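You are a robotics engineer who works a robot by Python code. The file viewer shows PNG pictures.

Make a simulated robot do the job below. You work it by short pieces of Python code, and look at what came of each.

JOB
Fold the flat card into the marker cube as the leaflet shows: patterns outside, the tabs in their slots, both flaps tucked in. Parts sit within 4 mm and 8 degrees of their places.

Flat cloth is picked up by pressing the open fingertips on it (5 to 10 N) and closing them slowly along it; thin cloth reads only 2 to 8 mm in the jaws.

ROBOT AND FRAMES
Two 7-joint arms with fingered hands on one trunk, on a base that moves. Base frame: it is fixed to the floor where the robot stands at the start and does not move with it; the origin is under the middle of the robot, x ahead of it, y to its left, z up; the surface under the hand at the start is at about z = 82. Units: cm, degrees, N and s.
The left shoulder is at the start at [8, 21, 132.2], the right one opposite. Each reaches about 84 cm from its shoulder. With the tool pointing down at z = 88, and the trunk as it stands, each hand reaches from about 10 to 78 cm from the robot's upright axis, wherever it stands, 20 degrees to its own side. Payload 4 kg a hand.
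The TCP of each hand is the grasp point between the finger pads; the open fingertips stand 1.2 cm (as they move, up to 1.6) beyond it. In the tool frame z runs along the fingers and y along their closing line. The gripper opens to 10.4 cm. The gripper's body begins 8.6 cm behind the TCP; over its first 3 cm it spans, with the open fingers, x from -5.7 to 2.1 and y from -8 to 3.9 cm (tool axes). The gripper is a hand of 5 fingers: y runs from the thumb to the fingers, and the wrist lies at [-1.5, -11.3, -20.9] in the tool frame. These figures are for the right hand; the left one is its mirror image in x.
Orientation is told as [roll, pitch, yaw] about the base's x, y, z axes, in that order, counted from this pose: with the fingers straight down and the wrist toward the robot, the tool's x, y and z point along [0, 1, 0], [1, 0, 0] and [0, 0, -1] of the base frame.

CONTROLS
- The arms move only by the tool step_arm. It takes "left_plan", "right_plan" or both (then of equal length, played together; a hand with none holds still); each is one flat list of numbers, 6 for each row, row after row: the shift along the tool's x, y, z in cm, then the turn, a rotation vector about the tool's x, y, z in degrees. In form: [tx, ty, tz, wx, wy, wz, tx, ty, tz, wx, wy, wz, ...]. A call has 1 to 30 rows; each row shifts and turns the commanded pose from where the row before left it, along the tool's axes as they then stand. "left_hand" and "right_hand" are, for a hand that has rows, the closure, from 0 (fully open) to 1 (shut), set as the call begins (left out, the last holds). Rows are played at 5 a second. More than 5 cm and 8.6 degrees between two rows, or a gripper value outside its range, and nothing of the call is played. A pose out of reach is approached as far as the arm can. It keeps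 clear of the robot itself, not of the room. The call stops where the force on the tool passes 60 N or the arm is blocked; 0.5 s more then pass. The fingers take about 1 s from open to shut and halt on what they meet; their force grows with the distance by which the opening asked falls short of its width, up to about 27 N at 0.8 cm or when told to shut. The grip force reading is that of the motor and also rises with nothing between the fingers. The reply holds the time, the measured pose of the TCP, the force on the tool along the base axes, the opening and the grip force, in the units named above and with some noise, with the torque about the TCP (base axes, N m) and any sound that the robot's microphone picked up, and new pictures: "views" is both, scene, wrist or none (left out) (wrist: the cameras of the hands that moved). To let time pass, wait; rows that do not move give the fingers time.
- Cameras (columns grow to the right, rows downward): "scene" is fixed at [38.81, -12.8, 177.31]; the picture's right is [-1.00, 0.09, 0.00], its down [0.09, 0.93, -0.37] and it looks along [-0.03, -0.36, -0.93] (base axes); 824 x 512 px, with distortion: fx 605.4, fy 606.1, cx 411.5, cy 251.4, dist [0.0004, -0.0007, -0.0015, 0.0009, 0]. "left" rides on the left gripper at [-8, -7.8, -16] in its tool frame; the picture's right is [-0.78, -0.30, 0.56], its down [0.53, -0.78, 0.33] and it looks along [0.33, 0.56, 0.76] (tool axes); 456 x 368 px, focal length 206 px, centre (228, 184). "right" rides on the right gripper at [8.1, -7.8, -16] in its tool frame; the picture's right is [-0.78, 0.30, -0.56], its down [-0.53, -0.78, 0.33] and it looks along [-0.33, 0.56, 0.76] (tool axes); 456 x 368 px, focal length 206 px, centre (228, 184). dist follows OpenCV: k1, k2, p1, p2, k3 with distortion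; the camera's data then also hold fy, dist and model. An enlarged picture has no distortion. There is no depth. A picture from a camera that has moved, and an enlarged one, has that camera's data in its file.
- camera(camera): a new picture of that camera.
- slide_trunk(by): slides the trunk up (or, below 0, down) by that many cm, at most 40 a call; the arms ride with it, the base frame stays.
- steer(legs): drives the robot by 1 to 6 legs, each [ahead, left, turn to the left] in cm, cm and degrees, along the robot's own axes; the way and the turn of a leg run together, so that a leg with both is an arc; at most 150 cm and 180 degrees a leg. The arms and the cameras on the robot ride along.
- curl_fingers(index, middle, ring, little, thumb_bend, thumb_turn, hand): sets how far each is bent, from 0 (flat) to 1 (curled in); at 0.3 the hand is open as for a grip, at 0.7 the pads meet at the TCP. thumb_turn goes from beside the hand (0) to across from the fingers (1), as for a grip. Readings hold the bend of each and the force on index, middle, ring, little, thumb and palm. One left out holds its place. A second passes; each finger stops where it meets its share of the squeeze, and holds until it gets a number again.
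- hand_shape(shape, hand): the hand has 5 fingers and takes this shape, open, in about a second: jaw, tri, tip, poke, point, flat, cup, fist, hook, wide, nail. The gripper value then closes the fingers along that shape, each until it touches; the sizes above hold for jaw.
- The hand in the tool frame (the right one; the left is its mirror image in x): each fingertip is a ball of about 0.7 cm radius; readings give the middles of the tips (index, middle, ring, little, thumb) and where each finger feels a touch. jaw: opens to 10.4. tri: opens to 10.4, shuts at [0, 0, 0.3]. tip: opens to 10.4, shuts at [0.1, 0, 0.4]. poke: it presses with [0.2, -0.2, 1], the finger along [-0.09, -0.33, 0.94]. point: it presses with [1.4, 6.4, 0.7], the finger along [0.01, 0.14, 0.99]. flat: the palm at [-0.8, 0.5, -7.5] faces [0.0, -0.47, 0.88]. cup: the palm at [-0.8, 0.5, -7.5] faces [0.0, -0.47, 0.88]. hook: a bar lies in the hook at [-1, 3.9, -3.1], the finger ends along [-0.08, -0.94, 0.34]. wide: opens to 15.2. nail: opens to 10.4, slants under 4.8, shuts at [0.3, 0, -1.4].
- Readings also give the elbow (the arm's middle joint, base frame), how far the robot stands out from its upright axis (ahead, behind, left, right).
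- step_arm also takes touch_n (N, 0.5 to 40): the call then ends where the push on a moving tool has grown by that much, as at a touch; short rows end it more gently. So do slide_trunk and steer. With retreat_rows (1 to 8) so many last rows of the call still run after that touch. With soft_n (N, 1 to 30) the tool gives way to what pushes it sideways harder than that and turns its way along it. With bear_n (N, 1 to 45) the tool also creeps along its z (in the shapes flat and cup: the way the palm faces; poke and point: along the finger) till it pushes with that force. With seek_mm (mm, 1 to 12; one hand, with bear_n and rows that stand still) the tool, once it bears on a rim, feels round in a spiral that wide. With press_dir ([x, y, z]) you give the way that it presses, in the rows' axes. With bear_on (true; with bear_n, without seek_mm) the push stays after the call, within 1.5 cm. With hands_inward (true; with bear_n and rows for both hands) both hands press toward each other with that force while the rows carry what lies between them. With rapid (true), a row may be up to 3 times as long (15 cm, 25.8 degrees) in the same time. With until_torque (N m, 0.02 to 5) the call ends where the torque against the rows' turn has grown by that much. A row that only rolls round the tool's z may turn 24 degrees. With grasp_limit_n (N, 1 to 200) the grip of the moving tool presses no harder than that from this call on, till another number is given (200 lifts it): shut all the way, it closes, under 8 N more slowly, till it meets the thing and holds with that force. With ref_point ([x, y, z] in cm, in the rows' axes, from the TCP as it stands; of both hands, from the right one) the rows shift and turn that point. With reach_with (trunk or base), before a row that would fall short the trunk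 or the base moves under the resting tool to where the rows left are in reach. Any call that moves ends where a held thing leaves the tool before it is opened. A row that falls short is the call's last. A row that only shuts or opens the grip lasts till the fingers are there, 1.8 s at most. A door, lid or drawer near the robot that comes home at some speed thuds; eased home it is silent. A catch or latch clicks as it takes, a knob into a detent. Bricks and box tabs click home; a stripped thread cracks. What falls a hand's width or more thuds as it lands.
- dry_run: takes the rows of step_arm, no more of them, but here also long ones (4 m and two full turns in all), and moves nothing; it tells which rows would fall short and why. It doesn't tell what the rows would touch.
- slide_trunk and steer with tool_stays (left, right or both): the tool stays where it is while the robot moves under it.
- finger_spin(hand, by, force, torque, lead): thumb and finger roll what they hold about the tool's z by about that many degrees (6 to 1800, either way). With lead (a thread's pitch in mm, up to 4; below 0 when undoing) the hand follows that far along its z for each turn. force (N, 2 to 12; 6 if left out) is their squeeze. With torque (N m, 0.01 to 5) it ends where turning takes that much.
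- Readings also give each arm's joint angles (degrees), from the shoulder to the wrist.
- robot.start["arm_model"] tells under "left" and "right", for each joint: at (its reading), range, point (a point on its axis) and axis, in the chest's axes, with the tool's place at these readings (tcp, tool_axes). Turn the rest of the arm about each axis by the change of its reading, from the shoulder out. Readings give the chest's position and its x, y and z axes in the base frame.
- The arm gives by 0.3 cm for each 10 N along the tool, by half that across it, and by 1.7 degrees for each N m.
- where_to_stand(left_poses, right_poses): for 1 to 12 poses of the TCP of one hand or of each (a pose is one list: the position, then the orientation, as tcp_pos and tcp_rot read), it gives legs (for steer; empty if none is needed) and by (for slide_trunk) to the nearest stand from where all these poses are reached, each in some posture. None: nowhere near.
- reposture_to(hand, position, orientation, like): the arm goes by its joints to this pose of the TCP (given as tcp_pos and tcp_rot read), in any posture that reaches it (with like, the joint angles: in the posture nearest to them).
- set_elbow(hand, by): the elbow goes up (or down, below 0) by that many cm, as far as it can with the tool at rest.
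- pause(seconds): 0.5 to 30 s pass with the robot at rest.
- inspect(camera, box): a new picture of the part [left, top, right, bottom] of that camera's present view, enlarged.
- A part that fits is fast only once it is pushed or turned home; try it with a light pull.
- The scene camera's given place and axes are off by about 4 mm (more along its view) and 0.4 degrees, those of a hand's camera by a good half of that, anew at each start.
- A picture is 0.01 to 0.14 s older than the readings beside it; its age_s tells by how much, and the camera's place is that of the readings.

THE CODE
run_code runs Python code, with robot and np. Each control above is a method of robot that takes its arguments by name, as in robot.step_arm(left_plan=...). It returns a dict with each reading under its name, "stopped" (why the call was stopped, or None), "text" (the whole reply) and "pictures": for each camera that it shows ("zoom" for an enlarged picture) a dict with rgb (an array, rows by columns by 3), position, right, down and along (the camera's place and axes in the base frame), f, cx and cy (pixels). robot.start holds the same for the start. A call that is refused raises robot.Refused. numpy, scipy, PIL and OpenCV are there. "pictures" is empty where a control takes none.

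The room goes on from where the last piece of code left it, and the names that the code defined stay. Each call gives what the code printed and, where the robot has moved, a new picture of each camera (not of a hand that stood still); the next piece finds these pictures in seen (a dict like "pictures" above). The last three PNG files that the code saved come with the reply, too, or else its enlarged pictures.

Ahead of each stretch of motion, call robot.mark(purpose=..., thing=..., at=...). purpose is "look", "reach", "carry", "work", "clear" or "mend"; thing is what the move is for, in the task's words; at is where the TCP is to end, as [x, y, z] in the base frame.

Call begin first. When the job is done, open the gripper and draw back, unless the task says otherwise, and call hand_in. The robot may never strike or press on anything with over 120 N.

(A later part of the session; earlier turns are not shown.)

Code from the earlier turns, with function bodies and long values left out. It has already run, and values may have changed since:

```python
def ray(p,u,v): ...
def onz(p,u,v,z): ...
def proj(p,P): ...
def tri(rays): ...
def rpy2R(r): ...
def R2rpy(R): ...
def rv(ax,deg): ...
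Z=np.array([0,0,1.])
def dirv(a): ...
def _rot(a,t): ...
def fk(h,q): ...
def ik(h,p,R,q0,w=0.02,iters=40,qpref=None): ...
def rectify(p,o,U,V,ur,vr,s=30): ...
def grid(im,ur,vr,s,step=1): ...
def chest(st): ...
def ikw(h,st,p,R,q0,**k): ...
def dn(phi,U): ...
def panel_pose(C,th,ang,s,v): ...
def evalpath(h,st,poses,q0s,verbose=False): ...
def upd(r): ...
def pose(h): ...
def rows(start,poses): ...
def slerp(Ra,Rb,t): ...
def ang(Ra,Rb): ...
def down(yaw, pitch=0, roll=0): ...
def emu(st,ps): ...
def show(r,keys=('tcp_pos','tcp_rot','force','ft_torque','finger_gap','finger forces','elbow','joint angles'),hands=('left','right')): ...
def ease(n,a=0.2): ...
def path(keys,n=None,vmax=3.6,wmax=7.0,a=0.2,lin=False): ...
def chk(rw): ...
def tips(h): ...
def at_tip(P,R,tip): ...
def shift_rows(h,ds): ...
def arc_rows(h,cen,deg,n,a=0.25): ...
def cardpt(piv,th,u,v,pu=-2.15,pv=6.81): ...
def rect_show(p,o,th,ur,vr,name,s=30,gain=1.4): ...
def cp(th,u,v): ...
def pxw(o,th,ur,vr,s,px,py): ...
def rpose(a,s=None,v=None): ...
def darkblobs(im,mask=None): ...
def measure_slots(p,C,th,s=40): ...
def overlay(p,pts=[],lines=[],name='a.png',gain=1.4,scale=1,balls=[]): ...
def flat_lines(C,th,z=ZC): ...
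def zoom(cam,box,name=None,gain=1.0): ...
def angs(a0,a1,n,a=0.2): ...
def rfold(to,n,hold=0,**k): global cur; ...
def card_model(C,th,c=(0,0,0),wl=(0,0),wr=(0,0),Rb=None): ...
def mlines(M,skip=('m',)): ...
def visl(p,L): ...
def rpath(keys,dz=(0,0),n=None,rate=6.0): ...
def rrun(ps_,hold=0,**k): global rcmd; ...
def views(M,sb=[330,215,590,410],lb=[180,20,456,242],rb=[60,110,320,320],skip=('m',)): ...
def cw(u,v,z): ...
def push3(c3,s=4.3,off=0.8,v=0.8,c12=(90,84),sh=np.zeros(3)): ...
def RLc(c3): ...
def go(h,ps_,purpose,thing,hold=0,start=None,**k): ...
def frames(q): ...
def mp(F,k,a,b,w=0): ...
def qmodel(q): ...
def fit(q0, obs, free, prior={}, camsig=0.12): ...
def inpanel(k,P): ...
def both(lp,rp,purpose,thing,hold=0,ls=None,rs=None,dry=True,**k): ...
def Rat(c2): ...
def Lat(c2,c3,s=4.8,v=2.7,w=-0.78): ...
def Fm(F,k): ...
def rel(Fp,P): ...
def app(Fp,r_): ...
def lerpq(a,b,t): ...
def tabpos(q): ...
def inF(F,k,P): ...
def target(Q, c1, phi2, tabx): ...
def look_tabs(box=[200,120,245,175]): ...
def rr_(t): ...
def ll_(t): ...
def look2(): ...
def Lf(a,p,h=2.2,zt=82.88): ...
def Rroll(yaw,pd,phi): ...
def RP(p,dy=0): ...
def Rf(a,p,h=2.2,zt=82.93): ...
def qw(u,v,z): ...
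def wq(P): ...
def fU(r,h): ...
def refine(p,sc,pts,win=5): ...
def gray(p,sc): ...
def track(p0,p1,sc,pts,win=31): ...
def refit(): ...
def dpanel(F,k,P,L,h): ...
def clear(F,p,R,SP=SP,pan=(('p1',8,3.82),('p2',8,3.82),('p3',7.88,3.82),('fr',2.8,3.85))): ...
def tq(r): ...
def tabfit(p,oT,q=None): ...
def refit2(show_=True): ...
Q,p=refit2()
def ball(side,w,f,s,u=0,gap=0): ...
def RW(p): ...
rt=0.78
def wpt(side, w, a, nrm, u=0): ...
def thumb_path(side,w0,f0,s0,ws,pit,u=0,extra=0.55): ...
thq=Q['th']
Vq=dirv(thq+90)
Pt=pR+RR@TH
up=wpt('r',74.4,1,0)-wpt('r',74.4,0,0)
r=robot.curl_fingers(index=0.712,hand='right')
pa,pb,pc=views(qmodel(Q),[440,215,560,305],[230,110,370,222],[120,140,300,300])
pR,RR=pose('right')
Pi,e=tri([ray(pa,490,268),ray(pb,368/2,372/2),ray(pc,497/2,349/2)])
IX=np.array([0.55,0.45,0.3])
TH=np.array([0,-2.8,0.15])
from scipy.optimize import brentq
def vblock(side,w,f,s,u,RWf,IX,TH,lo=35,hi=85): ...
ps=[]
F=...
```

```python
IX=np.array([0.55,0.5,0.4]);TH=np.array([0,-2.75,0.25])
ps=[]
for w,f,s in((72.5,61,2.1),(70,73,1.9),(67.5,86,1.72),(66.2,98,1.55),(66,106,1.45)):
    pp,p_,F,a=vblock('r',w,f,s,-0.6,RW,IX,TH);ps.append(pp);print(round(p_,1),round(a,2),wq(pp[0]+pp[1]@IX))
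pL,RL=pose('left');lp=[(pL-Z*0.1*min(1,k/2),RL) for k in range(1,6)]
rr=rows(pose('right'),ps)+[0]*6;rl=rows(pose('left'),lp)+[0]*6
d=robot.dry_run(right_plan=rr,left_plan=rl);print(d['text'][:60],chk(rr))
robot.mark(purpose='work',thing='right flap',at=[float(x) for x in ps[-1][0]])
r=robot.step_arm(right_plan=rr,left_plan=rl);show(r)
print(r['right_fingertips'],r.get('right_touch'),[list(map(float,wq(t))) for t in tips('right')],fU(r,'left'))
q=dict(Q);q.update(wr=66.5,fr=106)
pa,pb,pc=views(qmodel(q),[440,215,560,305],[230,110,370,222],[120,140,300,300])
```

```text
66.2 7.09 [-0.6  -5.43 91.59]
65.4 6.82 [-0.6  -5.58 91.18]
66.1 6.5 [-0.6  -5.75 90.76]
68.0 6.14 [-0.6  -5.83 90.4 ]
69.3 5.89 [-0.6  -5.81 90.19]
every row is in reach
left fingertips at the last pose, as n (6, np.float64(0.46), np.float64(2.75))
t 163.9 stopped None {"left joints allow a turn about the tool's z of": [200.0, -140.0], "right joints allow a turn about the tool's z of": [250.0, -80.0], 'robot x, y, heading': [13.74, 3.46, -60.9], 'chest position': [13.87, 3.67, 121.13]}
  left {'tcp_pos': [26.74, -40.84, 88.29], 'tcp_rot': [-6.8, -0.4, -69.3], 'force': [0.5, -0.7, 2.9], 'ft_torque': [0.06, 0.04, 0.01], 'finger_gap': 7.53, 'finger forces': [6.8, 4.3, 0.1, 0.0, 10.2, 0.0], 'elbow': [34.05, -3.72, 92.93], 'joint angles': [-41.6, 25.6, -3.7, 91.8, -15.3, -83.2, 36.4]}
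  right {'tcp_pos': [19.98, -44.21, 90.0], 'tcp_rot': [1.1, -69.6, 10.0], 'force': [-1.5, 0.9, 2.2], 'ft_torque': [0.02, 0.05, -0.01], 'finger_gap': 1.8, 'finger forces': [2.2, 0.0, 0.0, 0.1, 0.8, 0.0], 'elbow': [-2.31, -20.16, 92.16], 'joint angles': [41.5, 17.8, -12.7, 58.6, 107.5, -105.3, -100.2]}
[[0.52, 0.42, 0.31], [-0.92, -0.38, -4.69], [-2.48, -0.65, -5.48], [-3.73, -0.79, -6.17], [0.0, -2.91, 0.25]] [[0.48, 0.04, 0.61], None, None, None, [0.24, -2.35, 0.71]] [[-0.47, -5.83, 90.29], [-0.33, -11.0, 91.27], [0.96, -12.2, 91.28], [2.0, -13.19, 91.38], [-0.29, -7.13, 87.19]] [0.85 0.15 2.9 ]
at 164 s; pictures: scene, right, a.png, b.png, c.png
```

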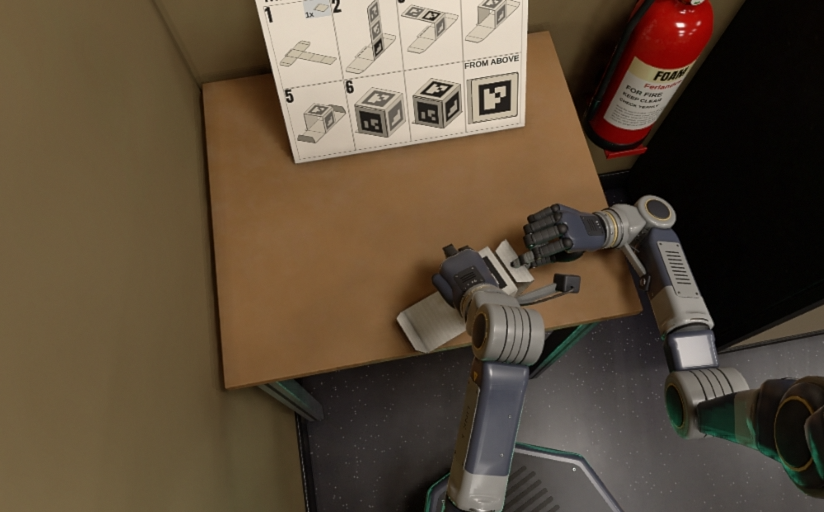

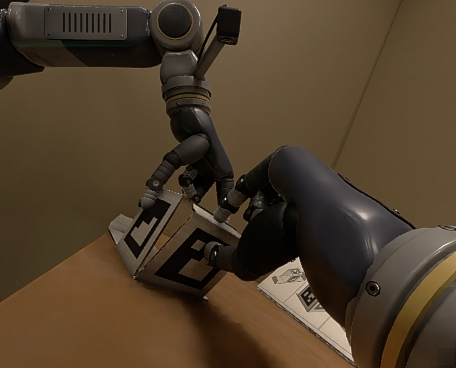

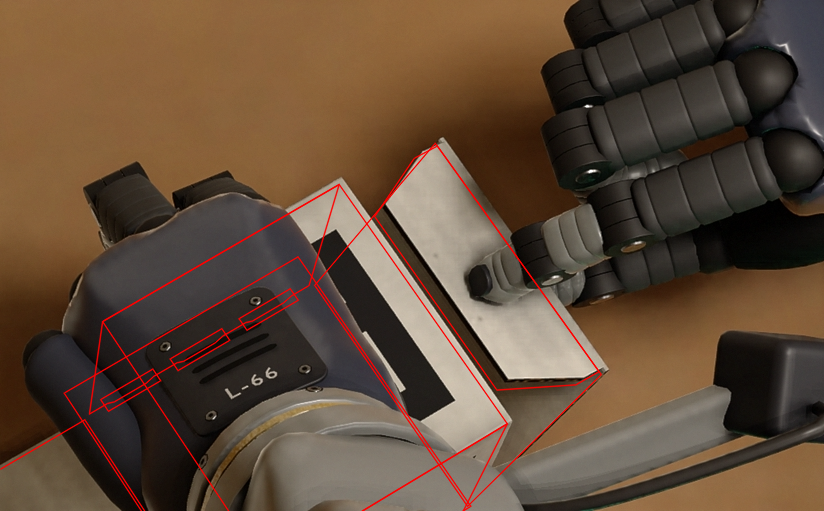

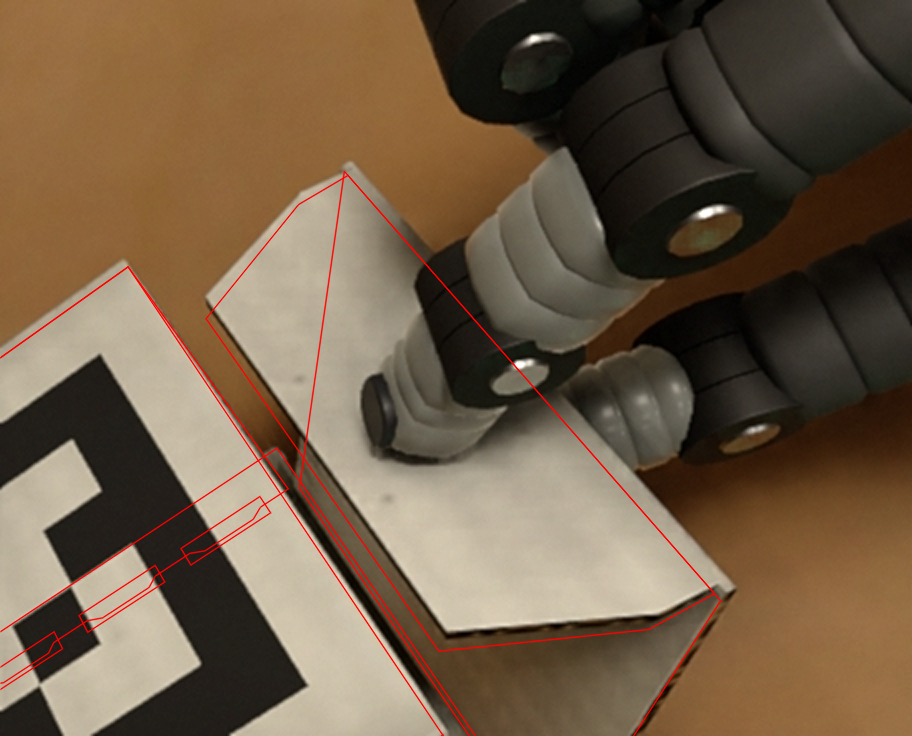

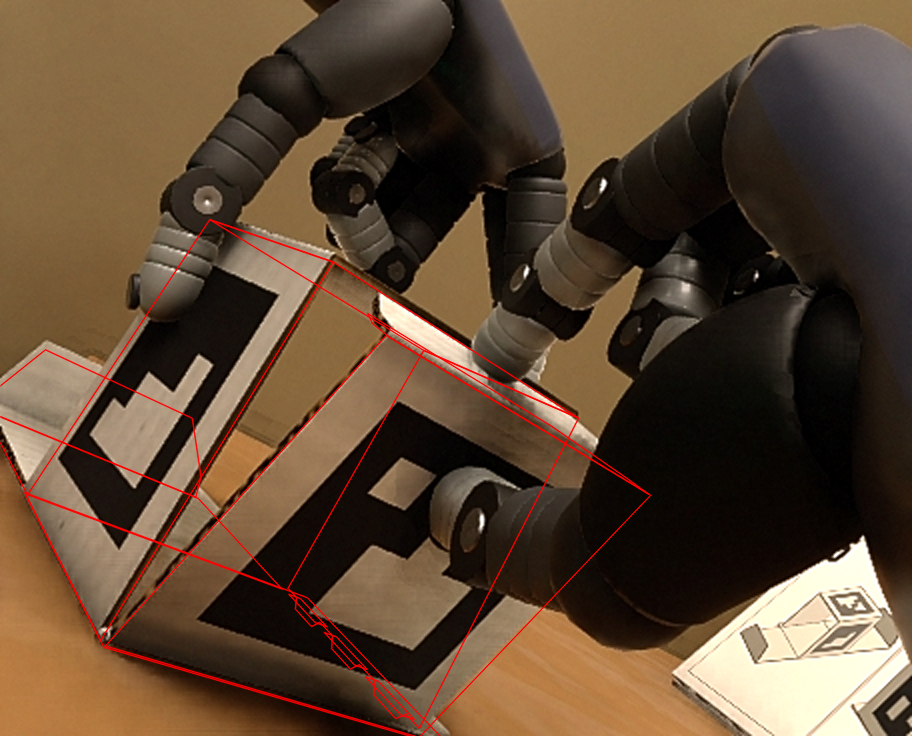

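```python
oR=[('wr',6.8,-2.8,-0.1,402,402),('wr',1.2,-2.8,-0.1,196,619),('wr',1.2,2.8,-0.1,415,689),('fr',2.8,-2.92,-0.1,381,292),('p1',6.8,-2.8,-0.1,278,295),('p1',1.2,-2.8,-0.1,119,549),('p1',1.2,2.8,-0.1,61,457)]
oL=[('fr',2.8,-2.92,-0.1,446,632),('fr',2.8,2.92,-0.1,206,297),('wr',7.72,-3.95,-0.1,736,590),('wr',7.72,3.95,-0.1,350,161),('p2',1.2,-2.8,-0.1,307,685),('p2',6.8,-2.8,-0.1,101,355)]
oS=[('fr',2.8,-2.92,-0.1,505,379),('fr',2.8,2.92,-0.1,385,204),('wr',7.72,-3.95,-0.1,608,370),('wr',7.72,3.95,-0.1,443,138),('p2',1.2,-2.8,-0.1,455,403),('p2',6.8,-2.8,-0.1,335,229)]
q0=dict(Q);q0.update(wr=66,fr=100)
q=fit(q0,[(pa,1,oS),(pb,2,oL),(pc,2,oR)],['x','y','z','th','wr','fr','c1','c2'],{'z':(82.15,0.1),'c1':(90.4,0.4),'c2':(89.6,0.4)})
F=frames(q);pR,RR=pose('right')
Pi,e=tri([ray(pa,493,279),ray(pb,437/2,410/2),ray(pc,500/2,350/2)]);print('index',wq(Pi),e,np.round(inF(F,'fr',Pi),2),np.round(RR.T@(Pi-pR),2))
print('flap tip in top frame',np.round(inF(F,'p2',mp(F,'fr',2.8,0,-0.1)),2),np.round(inF(F,'p2',mp(F,'fr',2.8,-2.92,-0.1)),2),np.round(inF(F,'p2',mp(F,'fr',2.8,2.92,-0.1)),2))
p=zoom('right',[165,185,225,235]);overlay(p,name='a.png',scale=2,gain=2.0)
```

```text
{'x': 25.69, 'y': -41.5, 'z': 82.22, 'th': -64.2, 'wr': 66.12, 'fr': 99.83, 'c1': 90.46, 'c2': 89.43}
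res [0.04, 0.05, 0.03, 0.02, 0.07, 0.09, 0.03, 0.04, 0.01, 0.07, 0.03, 0.01, 0.05, 0.08, 0.06, 0.03, 0.04, 0.02, 0.06] cam [ 0.03  0.05 -0.04 -0.03  0.02 -0.02 -0.   -0.07 -0.04]
index [-0.55 -5.83 90.26] [0.14, 0.11, 0.07] [ 1.56 -0.53 -0.62] [0.6  0.39 0.3 ]
flap tip in top frame [ 3.94 -4.43  0.17] [ 1.02 -4.43  0.17] [ 6.86 -4.43  0.18]
at 164 s; pictures: a.png
```

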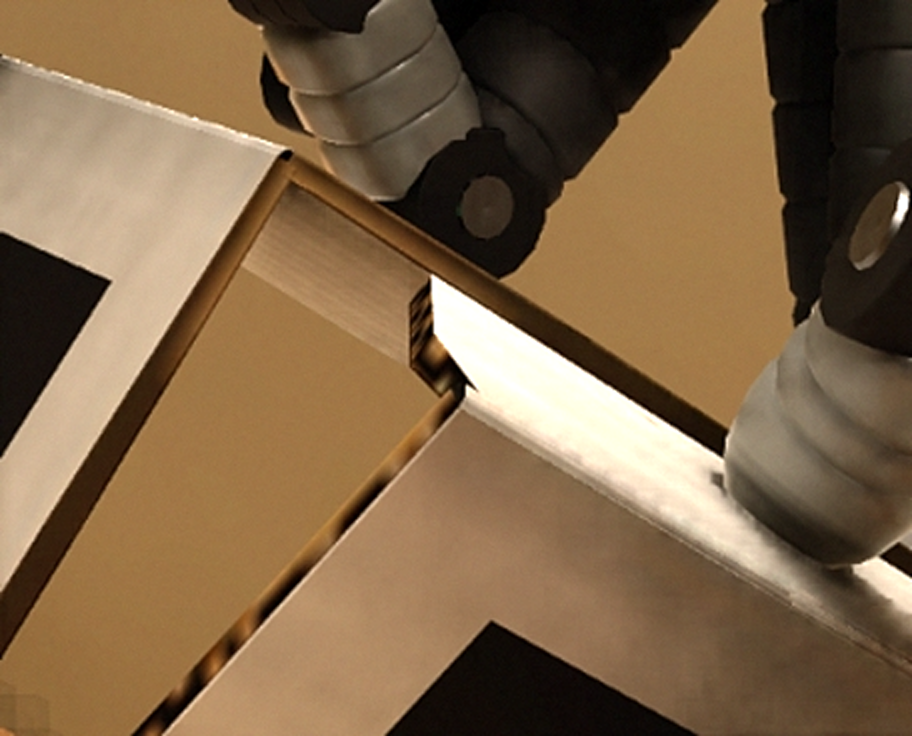

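```python
Q.update(x=25.72,y=-41.5,th=-64.2,wr=66.1,fr=100,z=82.2);Cq=np.array([Q['x'],Q['y'],0])
pR,RR=pose('right')
ps=[(pR+v*Vq+z*Z,RR) for v,z in((0.2,-0.1),(0.5,-0.1),(0.85,-0.03),(1.15,0.08))]
r=go('right',ps,'work','right flap',touch_n=7)
print(r['right_fingertips'],r.get('right_touch'),[list(map(float,wq(t))) for t in tips('right')],fU(r,'right'),fU(r,'left'))
pa,pb,pc=views(None,[440,215,560,305],[230,110,370,222],[140,160,280,280])
```

```text
t 165.3 stopped None {"right joints allow a turn about the tool's z of": [250.0, -80.0], 'robot x, y, heading': [13.74, 3.46, -60.9], 'chest position': [13.88, 3.66, 121.13]}
  left {'tcp_pos': [26.74, -40.83, 88.28], 'tcp_rot': [-6.8, -0.4, -69.3], 'force': [0.9, 0.1, 2.3], 'ft_torque': [0.06, 0.05, 0.03], 'finger_gap': 7.53, 'finger forces': [6.4, 4.5, 0.0, 0.0, 10.6, 0.1], 'elbow': [34.05, -3.72, 92.93], 'joint angles': [-41.6, 25.6, -3.7, 91.9, -15.3, -83.2, 36.4]}
  right {'tcp_pos': [20.83, -43.74, 89.89], 'tcp_rot': [1.1, -69.3, 9.8], 'force': [-1.7, -0.5, 1.9], 'ft_torque': [0.04, 0.08, 0.01], 'finger_gap': 2.05, 'finger forces': [1.8, 0.0, 0.0, 0.0, 2.0, 0.1], 'elbow': [-2.52, -19.85, 91.63], 'joint angles': [40.4, 16.7, -13.0, 60.0, 107.6, -103.7, -100.2]}
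  aim [ 21.02 -43.71  90.08] rot err 0.36 tip [ 21.23 -42.97  90.31] [0.68, 0.58, 0.36] None [[0.82, 0.17, 0.6], None, None, None, [0.19, -2.51, 0.77]]
[[0.68, 0.58, 0.36], [-0.92, -0.38, -4.69], [-2.48, -0.65, -5.48], [-3.73, -0.79, -6.17], [0.03, -2.79, 0.23]] [[0.82, 0.17, 0.6], None, None, None, [0.19, -2.51, 0.77]] [[-0.63, -4.68, 90.31], [-0.38, -9.99, 91.19], [0.91, -11.19, 91.2], [1.94, -12.19, 91.31], [-0.36, -6.11, 87.2]] [-0.29 -1.75  1.9 ] [0.3  0.85 2.3 ]
at 165 s; pictures: scene, right, a.png, b.png, c.png
```

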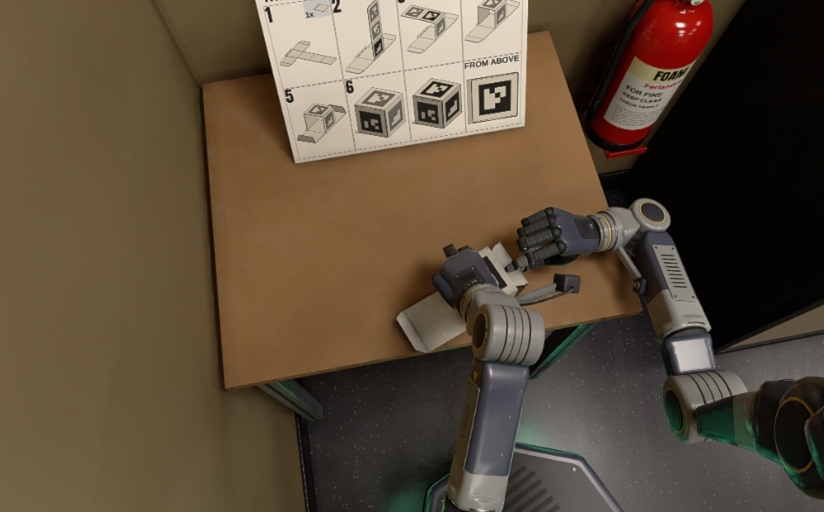

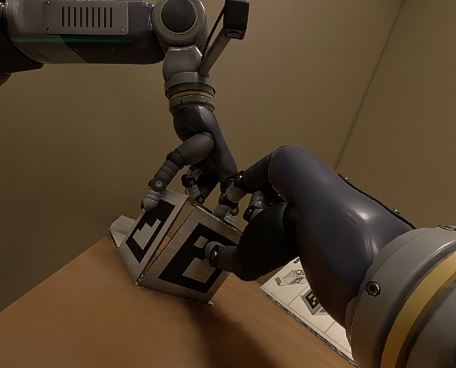

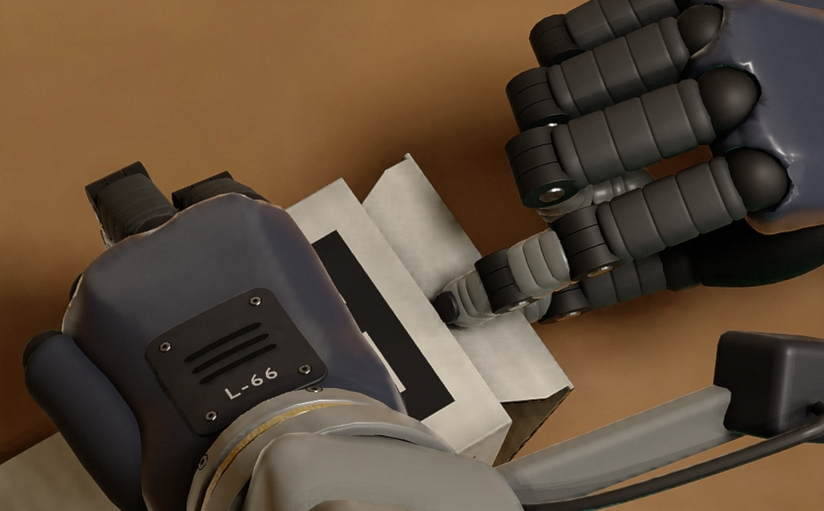

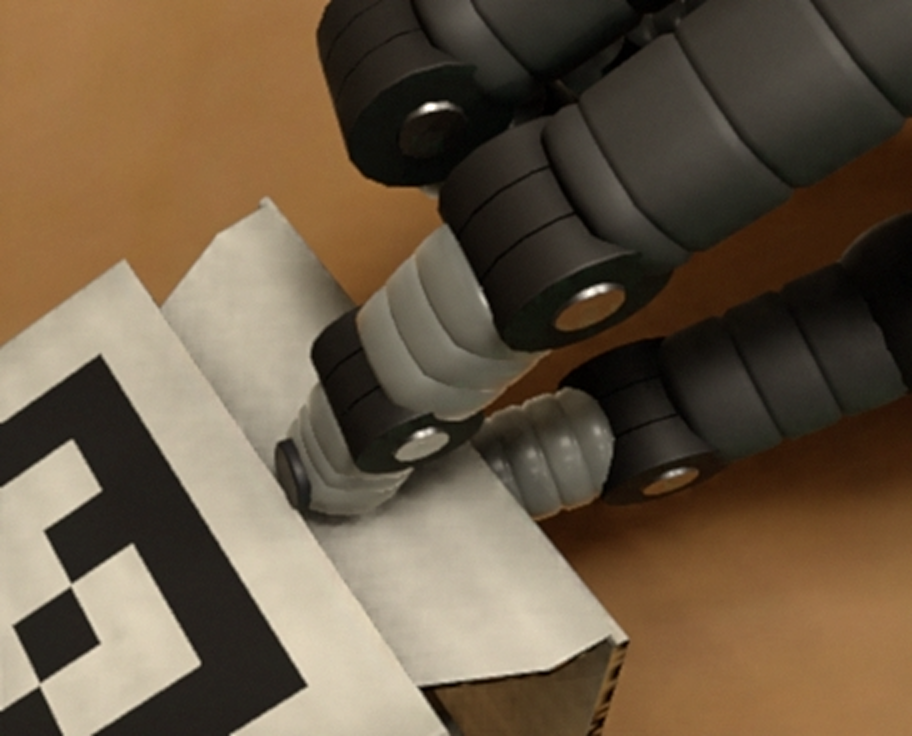

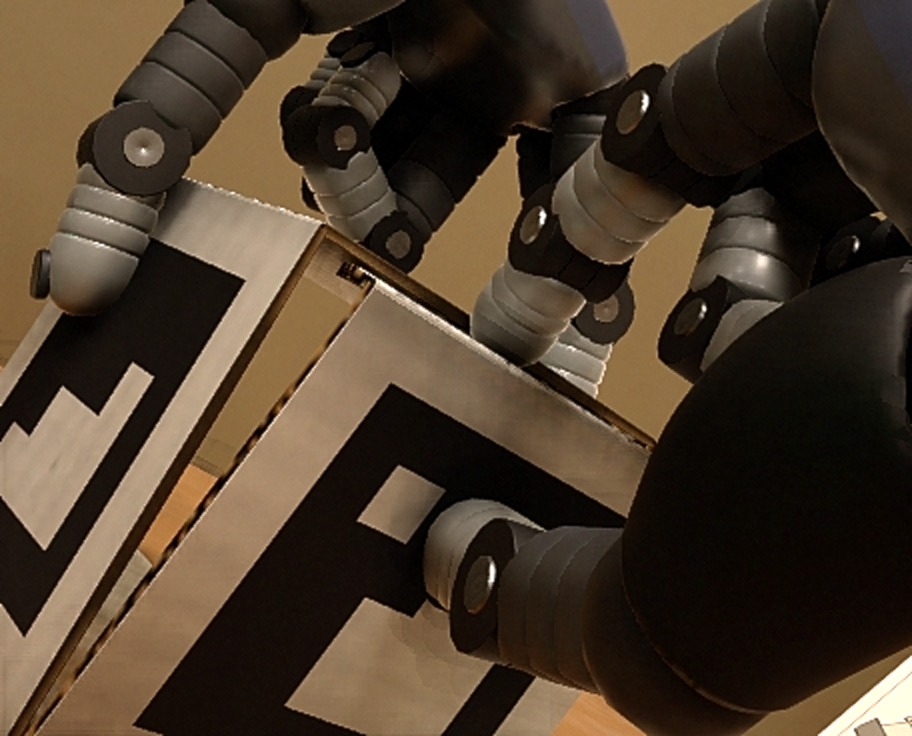

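```python
pR,RR=pose('right')
ps=[(pR+v*Vq+z*Z,RR) for v,z in((0.0,0.5),(0.15,0.95),(0.5,1.2),(0.85,1.3),(1.1,1.3),(1.3,1.3),(1.45,1.3),(1.6,1.3))]
r=go('right',ps,'work','right wing',touch_n=6)
print(r.get('right_touch'),[list(map(float,wq(t))) for t in tips('right')],fU(r,'right'),fU(r,'left'),[l for l in r['text'].split('\n') if 'heard' in l])
pa,pb,pc=views(None,[440,215,560,305],[230,130,350,242],[120,160,290,320])
```

```text
t 166.3 stopped stopped in row 3 (right hand): the held thing left the tool; the commanded pose is now the measured one {"right joints allow a turn about the tool's z of": [250.0, -80.0], 'robot x, y, heading': [13.74, 3.46, -60.9], 'chest position': [13.9, 3.53, 121.15], 'stopped in row 3 (right hand)': 'the held thing left the tool; the commanded pose is now the measured one'}
  left {'tcp_pos': [26.73, -40.79, 88.36], 'tcp_rot': [-6.8, -0.3, -69.3], 'force': [0.5, 0.5, 1.2], 'ft_torque': [-0.01, 0.01, 0.0], 'finger_gap': 7.53, 'finger forces': [6.2, 4.5, 0.0, 0.0, 10.7, 0.0], 'elbow': [34.05, -3.72, 92.93], 'joint angles': [-41.6, 25.7, -3.7, 91.8, -15.3, -83.4, 36.3]}
  right {'tcp_pos': [20.87, -43.55, 90.4], 'tcp_rot': [1.1, -69.3, 9.8], 'force': [0.1, -0.2, -0.8], 'ft_torque': [0.03, 0.0, 0.05], 'finger_gap': 1.85, 'finger forces': [0.1, 0.1, 0.0, 0.0, 0.1, 0.0], 'elbow': [-2.34, -19.47, 91.88], 'joint angles': [40.3, 16.2, -12.8, 61.6, 107.8, -103.4, -99.0]}
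  aim [ 22.27 -43.04  91.19] rot err 0.0 tip [ 21.19 -42.94  90.7 ] [0.54, 0.43, 0.3] None None
None [[-0.67, -4.7, 90.7], [-0.54, -9.87, 91.7], [0.76, -11.08, 91.71], [1.78, -12.07, 91.82], [-0.46, -5.99, 87.66]] [ 0.22  0.   -0.8 ] [-0.23  0.67  1.2 ] []
at 166 s; pictures: scene, right, a.png, b.png, c.png
```

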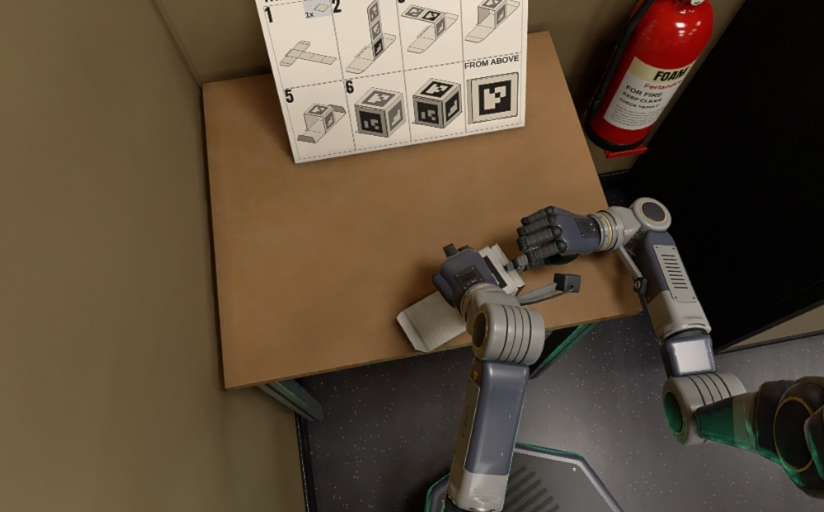

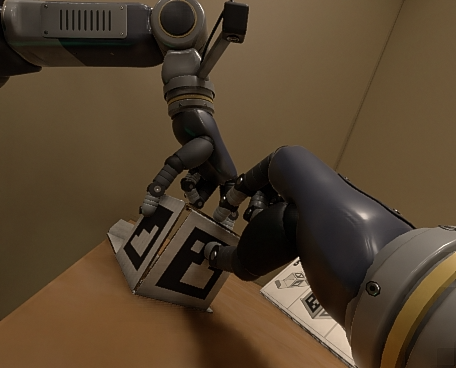

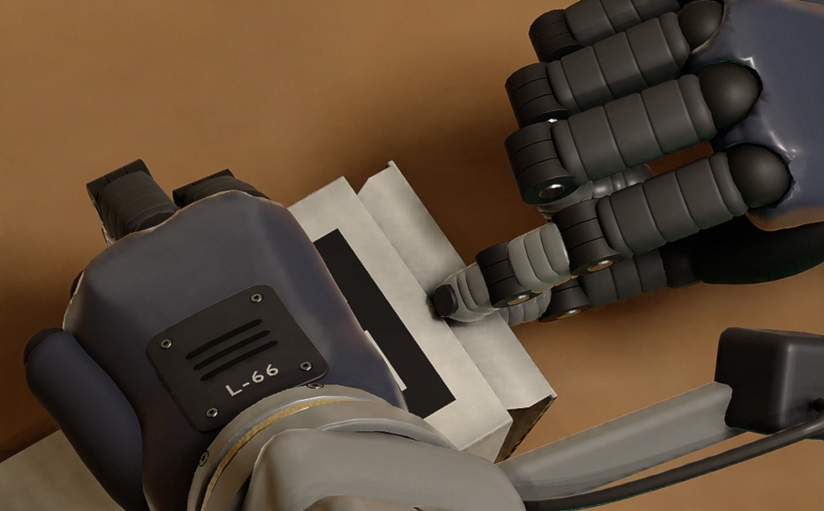

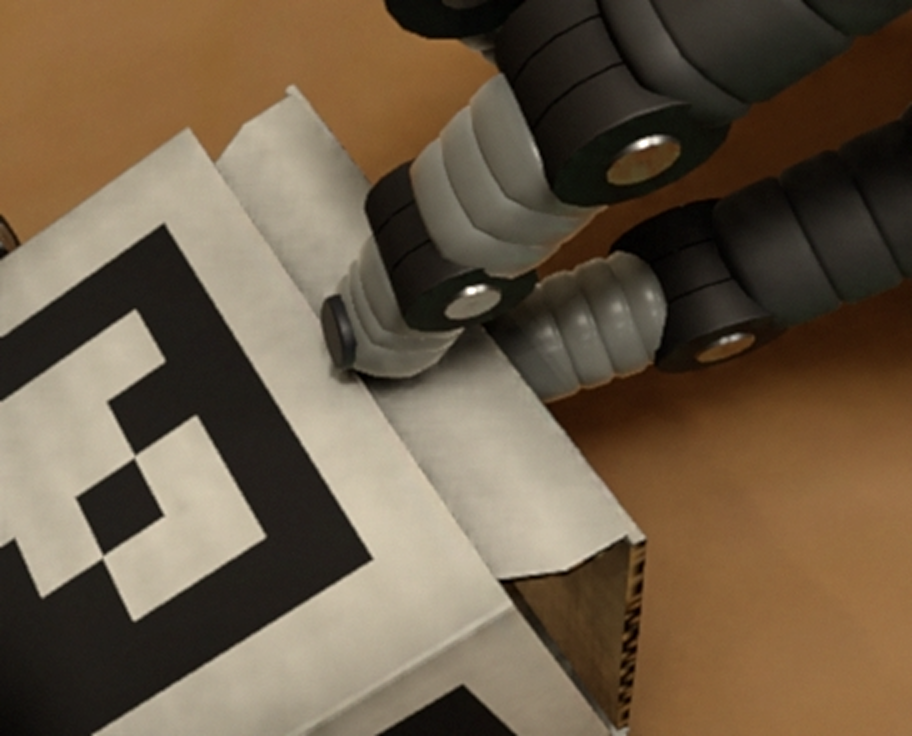

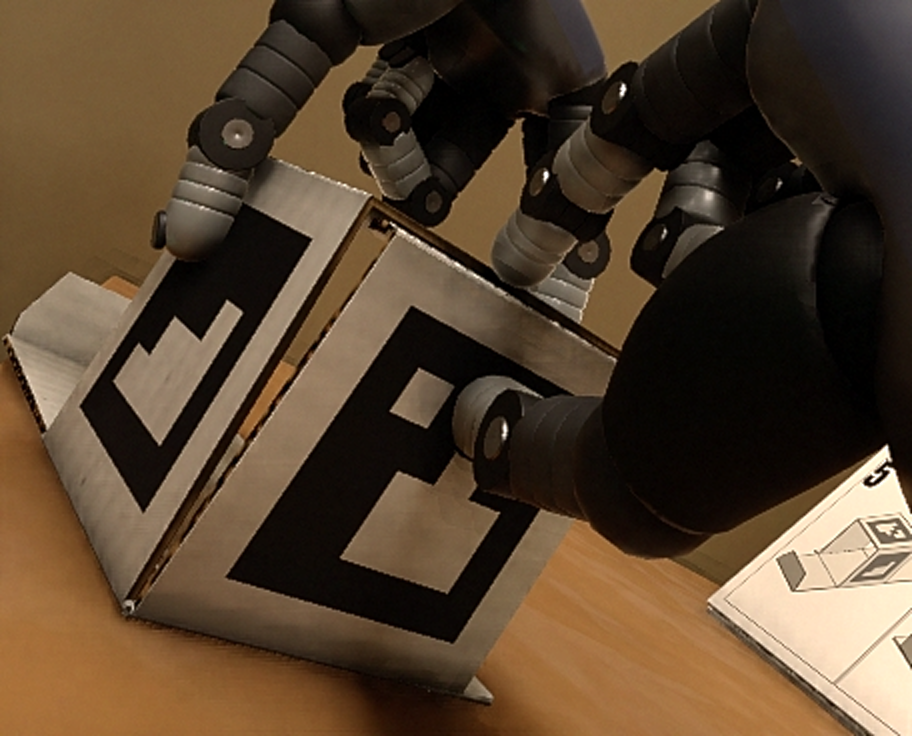

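```python
pR,RR=pose('right');pL,RL=pose('left')
ps=[(pR+v*Vq+z*Z,RR) for v,z in((0.1,0.45),(0.4,0.8),(0.75,0.9),(1.0,0.9),(1.2,0.9),(1.35,0.9),(1.5,0.9))]
lp=[(pL-Z*0.1*min(1,k/2),RL) for k in range(1,8)]
robot.mark(purpose='work',thing='right wing',at=[float(x) for x in ps[-1][0]])
r=robot.step_arm(right_plan=rows((pR,RR),ps)+[0]*6,left_plan=rows((pL,RL),lp)+[0]*6);show(r)
print(r.get('right_touch'),[list(map(float,wq(t))) for t in tips('right')],fU(r,'right'),fU(r,'left'),[l for l in r['text'].split('\n') if 'heard' in l])
pa,pb,pc=views(None,[440,215,560,305],[230,130,350,242],[120,160,290,320])
```

```text
t 168.1 stopped None {"left joints allow a turn about the tool's z of": [200.0, -140.0], "right joints allow a turn about the tool's z of": [240.0, -90.0], 'robot x, y, heading': [13.74, 3.46, -60.9], 'chest position': [13.88, 3.57, 121.16]}
  left {'tcp_pos': [27.16, -40.8, 88.23], 'tcp_rot': [-6.5, -0.4, -69.1], 'force': [6.4, 2.4, 3.2], 'ft_torque': [0.02, 0.01, 0.02], 'finger_gap': 7.53, 'finger forces': [6.2, 4.8, 0.0, 0.1, 10.5, 0.0], 'elbow': [34.05, -3.72, 92.93], 'joint angles': [-41.4, 25.6, -3.6, 92.0, -15.5, -83.3, 36.2]}
  right {'tcp_pos': [22.09, -43.2, 91.5], 'tcp_rot': [0.8, -69.1, 10.1], 'force': [-7.5, -2.1, 0.8], 'ft_torque': [-0.11, 0.24, 0.02], 'finger_gap': 2.12, 'finger forces': [0.1, 0.0, 0.1, 0.1, 7.4, 0.0], 'elbow': [-2.19, -18.79, 91.78], 'joint angles': [39.1, 14.8, -12.9, 65.4, 107.8, -101.2, -97.3]}
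[None, None, None, None, [0.24, -3.42, 1.07]] [[-0.46, -3.45, 91.8], [-0.32, -8.61, 92.81], [0.97, -9.82, 92.84], [2.0, -10.81, 92.94], [-0.18, -4.79, 88.42]] [-1.37 -7.67  0.8 ] [0.62 6.81 3.2 ] []
at 168 s; pictures: scene, right, left, a.png, b.png, c.png
```

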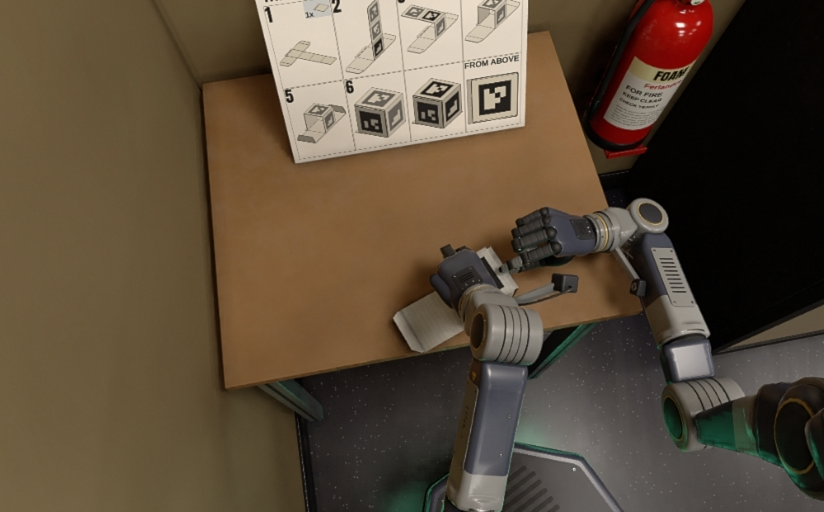

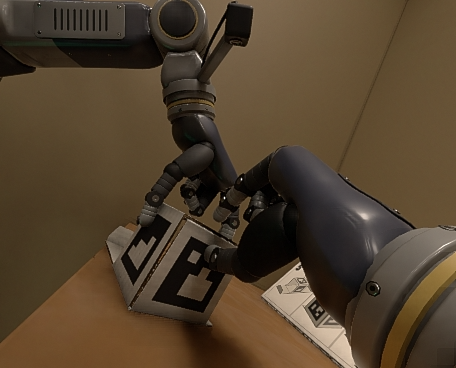

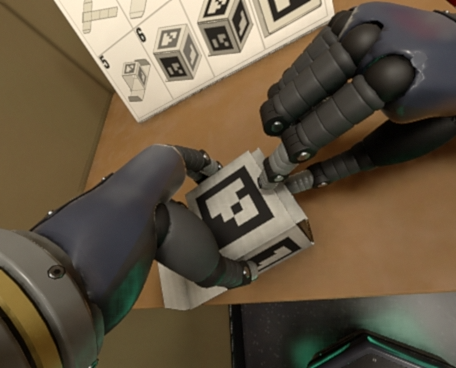

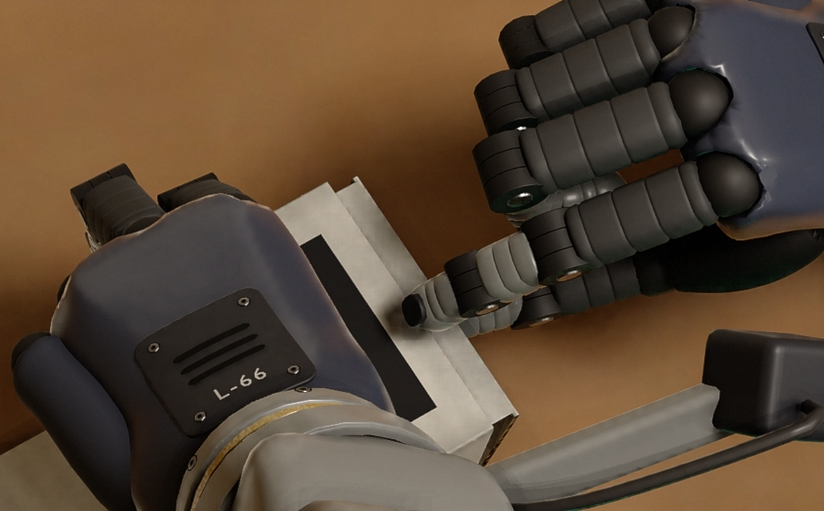

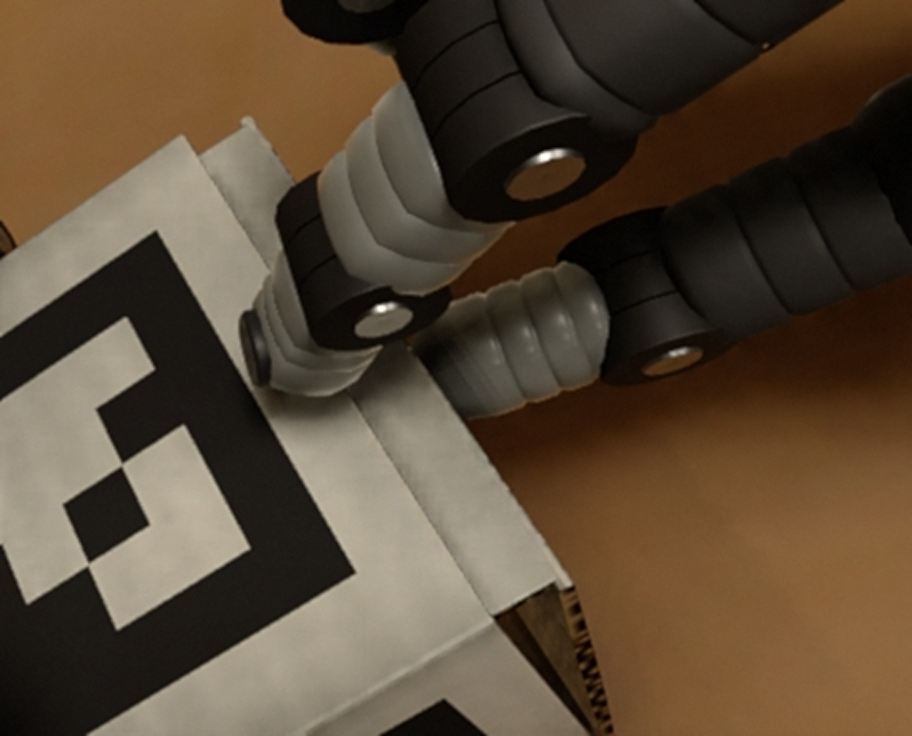

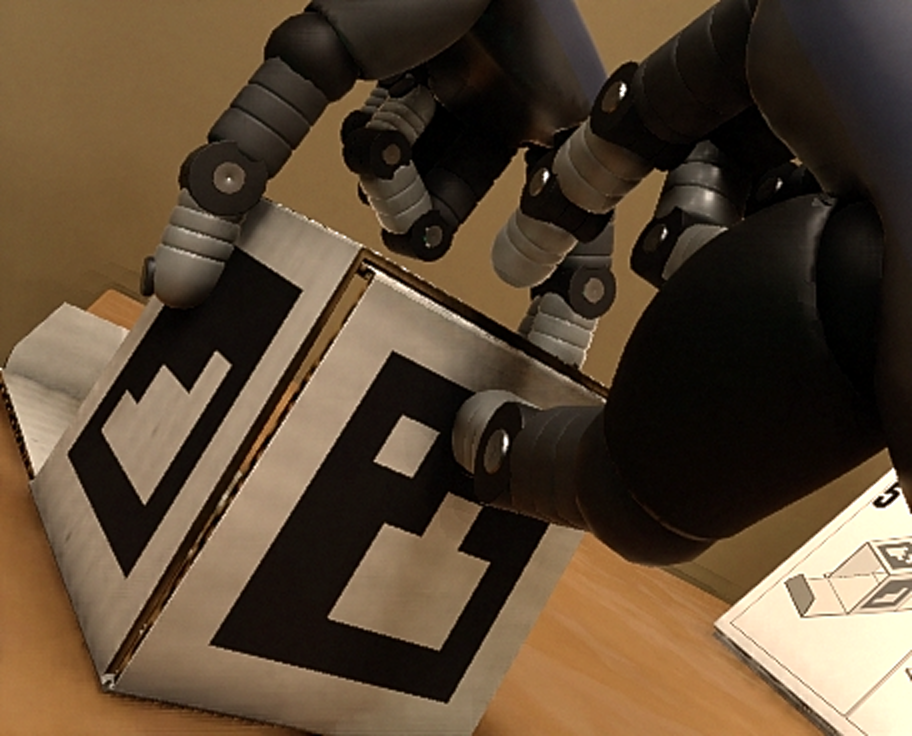

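```python
oR=[('wr',6.8,-2.8,-0.1,393,350),('wr',1.2,-2.8,-0.1,210,645),('wr',1.2,2.8,-0.1,448,703),('p1',6.8,-2.8,-0.1,302,290),('p1',1.2,-2.8,-0.1,128,577),('p1',1.2,2.8,-0.1,68,455)]
oL=[('wr',7.72,-3.95,-0.1,573,587),('wr',7.72,3.95,-0.1,248,116),('p2',1.2,-2.8,-0.1,354,573),('p2',6.8,-2.8,-0.1,157,230),('p1',6.8,-2.8,-0.1,445,699)]
oS=[('wr',7.72,-3.95,-0.1,518,414),('wr',7.72,3.95,-0.1,357,177),('p2',1.2,-2.8,-0.1,437,408),('p2',6.8,-2.8,-0.1,320,234)]
q0=dict(Q);q0.update(wr=85,fr=93)
q=fit(q0,[(pa,1,oS),(pb,2,oL),(pc,2,oR)],['x','y','z','th','wr','c1','c2','rx'],{'z':(82.15,0.1),'rx':(0,2)})
p=zoom('left',[282,205,322,238]);overlay(p,name='a.png',scale=2,gain=1.8)
p=zoom('left',[238,136,278,168]);overlay(p,name='b.png',scale=2,gain=1.8)
p=zoom('right',[170,200,210,232]);overlay(p,name='c.png',scale=2,gain=2.2)
```

```text
{'x': 26.2, 'y': -41.37, 'z': 82.28, 'th': -65.02, 'wr': 85.56, 'c1': 90.37, 'c2': 88.83, 'rx': 0.05}
res [0.01, 0.03, 0.04, 0.06, 0.01, 0.04, 0.01, 0.02, 0.02, 0.02, 0.05, 0.03, 0.05, 0.07, 0.01] cam [ 0.04  0.1  -0.05 -0.01  0.   -0.05 -0.03 -0.1  -0.06]
at 168 s; pictures: a.png, b.png, c.png
```

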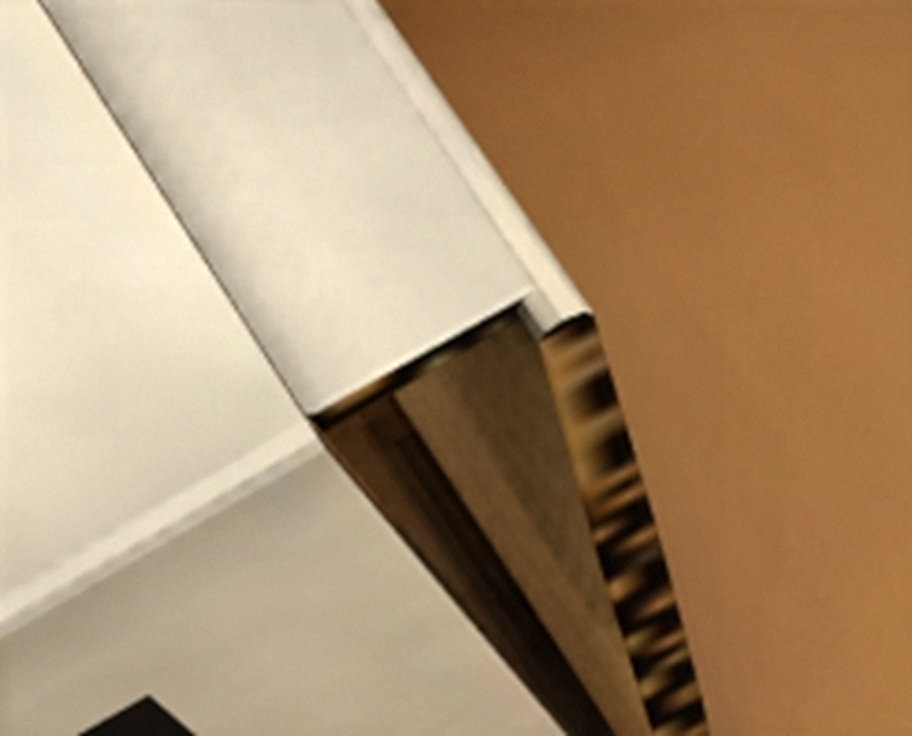

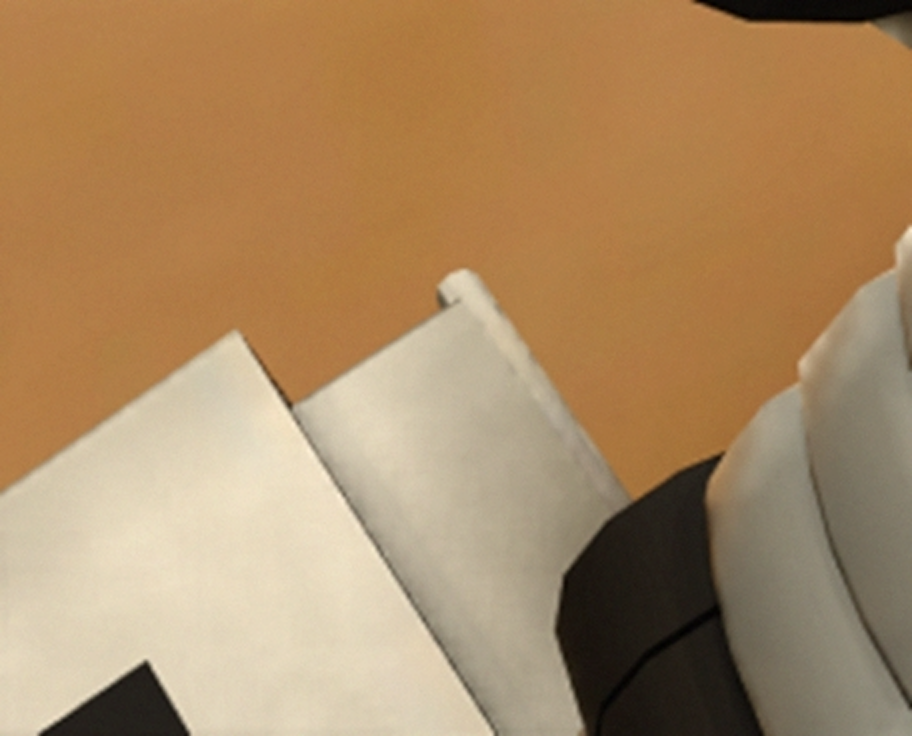

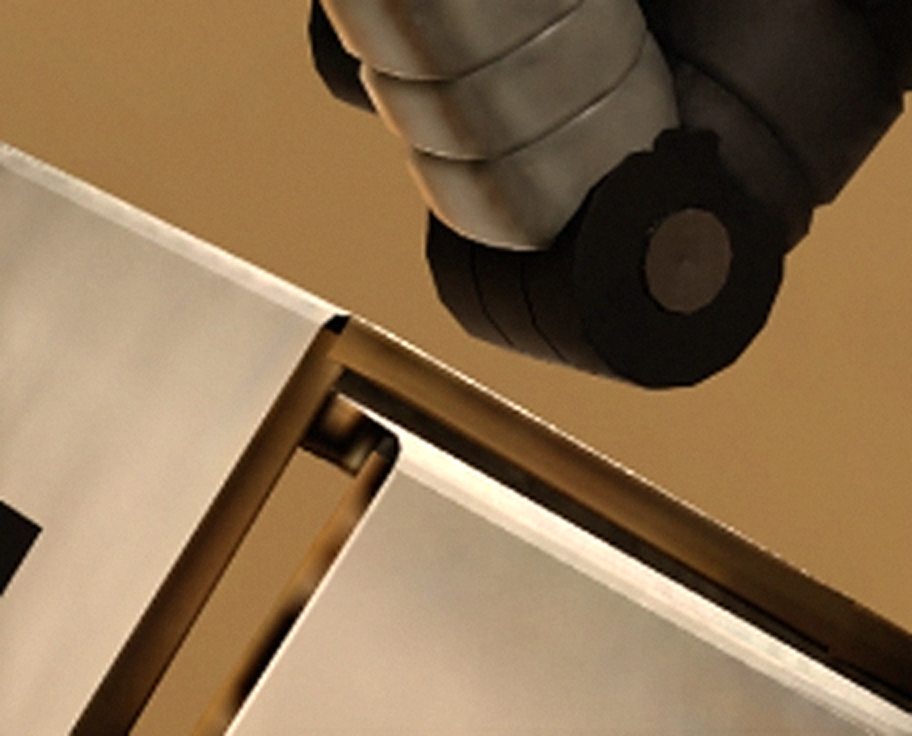

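```python
Q.update(x=26.2,y=-41.37,th=-65.0,wr=85.6,fr=93);thq=Q['th'];Uq=dirv(thq);Vq=dirv(thq+90);Cq=np.array([Q['x'],Q['y'],0])
pR,RR=pose('right');pL,RL=pose('left');Pt=pR+RR@TH
ps=[at_tip(Pt+Uq*u+Vq*v-Z*z,rv(Uq,-a)@RR,TH) for u,v,z,a in((0.05,0.0,0.0,4.5),(0.15,0.03,0.0,9),(0.3,0.06,0.0,9),(0.45,0.1,0.0,9))]
print([list(map(float,wq(p+R@IX))) for p,R in ps])
lp=[(pL-Uq*0.05*k,RL) for k in range(1,5)]
robot.mark(purpose='work',thing='right wing',at=[float(x) for x in ps[-1][0]])
assert (ps[-1][0]+ps[-1][1]@IX)[2]>91.1 and wq(ps[-1][0]+ps[-1][1]@IX)[1]>wq(pR+RR@IX)[1]
r=robot.step_arm(right_plan=rows((pR,RR),ps)+[0]*6,left_plan=rows((pL,RL),lp)+[0]*6);show(r)
print(r.get('right_touch'),[list(map(float,wq(t))) for t in tips('right')],fU(r,'right'),fU(r,'left'),[l for l in r['text'].split('\n') if 'heard' in l])
pa,pb,pc=views(None,[440,215,560,305],[230,130,350,242],[120,160,290,320])
```

```text
[[-0.43, -3.6, 91.71], [-0.33, -3.35, 91.57], [-0.18, -3.32, 91.57], [-0.03, -3.28, 91.57]]
t 169.4 stopped None {"left joints allow a turn about the tool's z of": [200.0, -140.0], "right joints allow a turn about the tool's z of": [230.0, -100.0], 'robot x, y, heading': [13.75, 3.46, -60.9], 'chest position': [13.92, 3.57, 121.15]}
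  left {'tcp_pos': [27.05, -40.67, 88.34], 'tcp_rot': [-6.6, -0.4, -69.1], 'force': [4.4, 0.6, 2.4], 'ft_torque': [0.02, -0.03, 0.07], 'finger_gap': 7.52, 'finger forces': [7.0, 4.3, 0.0, 0.0, 9.6, 0.0], 'elbow': [34.09, -3.33, 93.32], 'joint angles': [-41.5, 25.4, -3.6, 92.2, -15.6, -83.4, 36.3]}
  right {'tcp_pos': [22.92, -43.18, 91.19], 'tcp_rot': [-3.9, -60.3, 14.4], 'force': [-5.4, 0.0, 0.2], 'ft_torque': [0.01, 0.13, 0.0], 'finger_gap': 2.03, 'finger forces': [0.0, 0.0, 0.0, 0.0, 4.0, 0.0], 'elbow': [-2.18, -18.92, 91.87], 'joint angles': [39.2, 15.0, -14.0, 71.9, 100.5, -98.4, -94.6]}
[None, None, None, None, [0.3, -3.0, 0.9]] [[-0.16, -3.15, 91.4], [0.05, -8.08, 93.21], [1.36, -9.25, 93.42], [2.4, -10.2, 93.68], [-0.07, -4.95, 88.28]] [-2.28 -4.89  0.2 ] [1.32 4.24 2.4 ] []
at 169 s; pictures: scene, right, a.png, b.png, c.png
```

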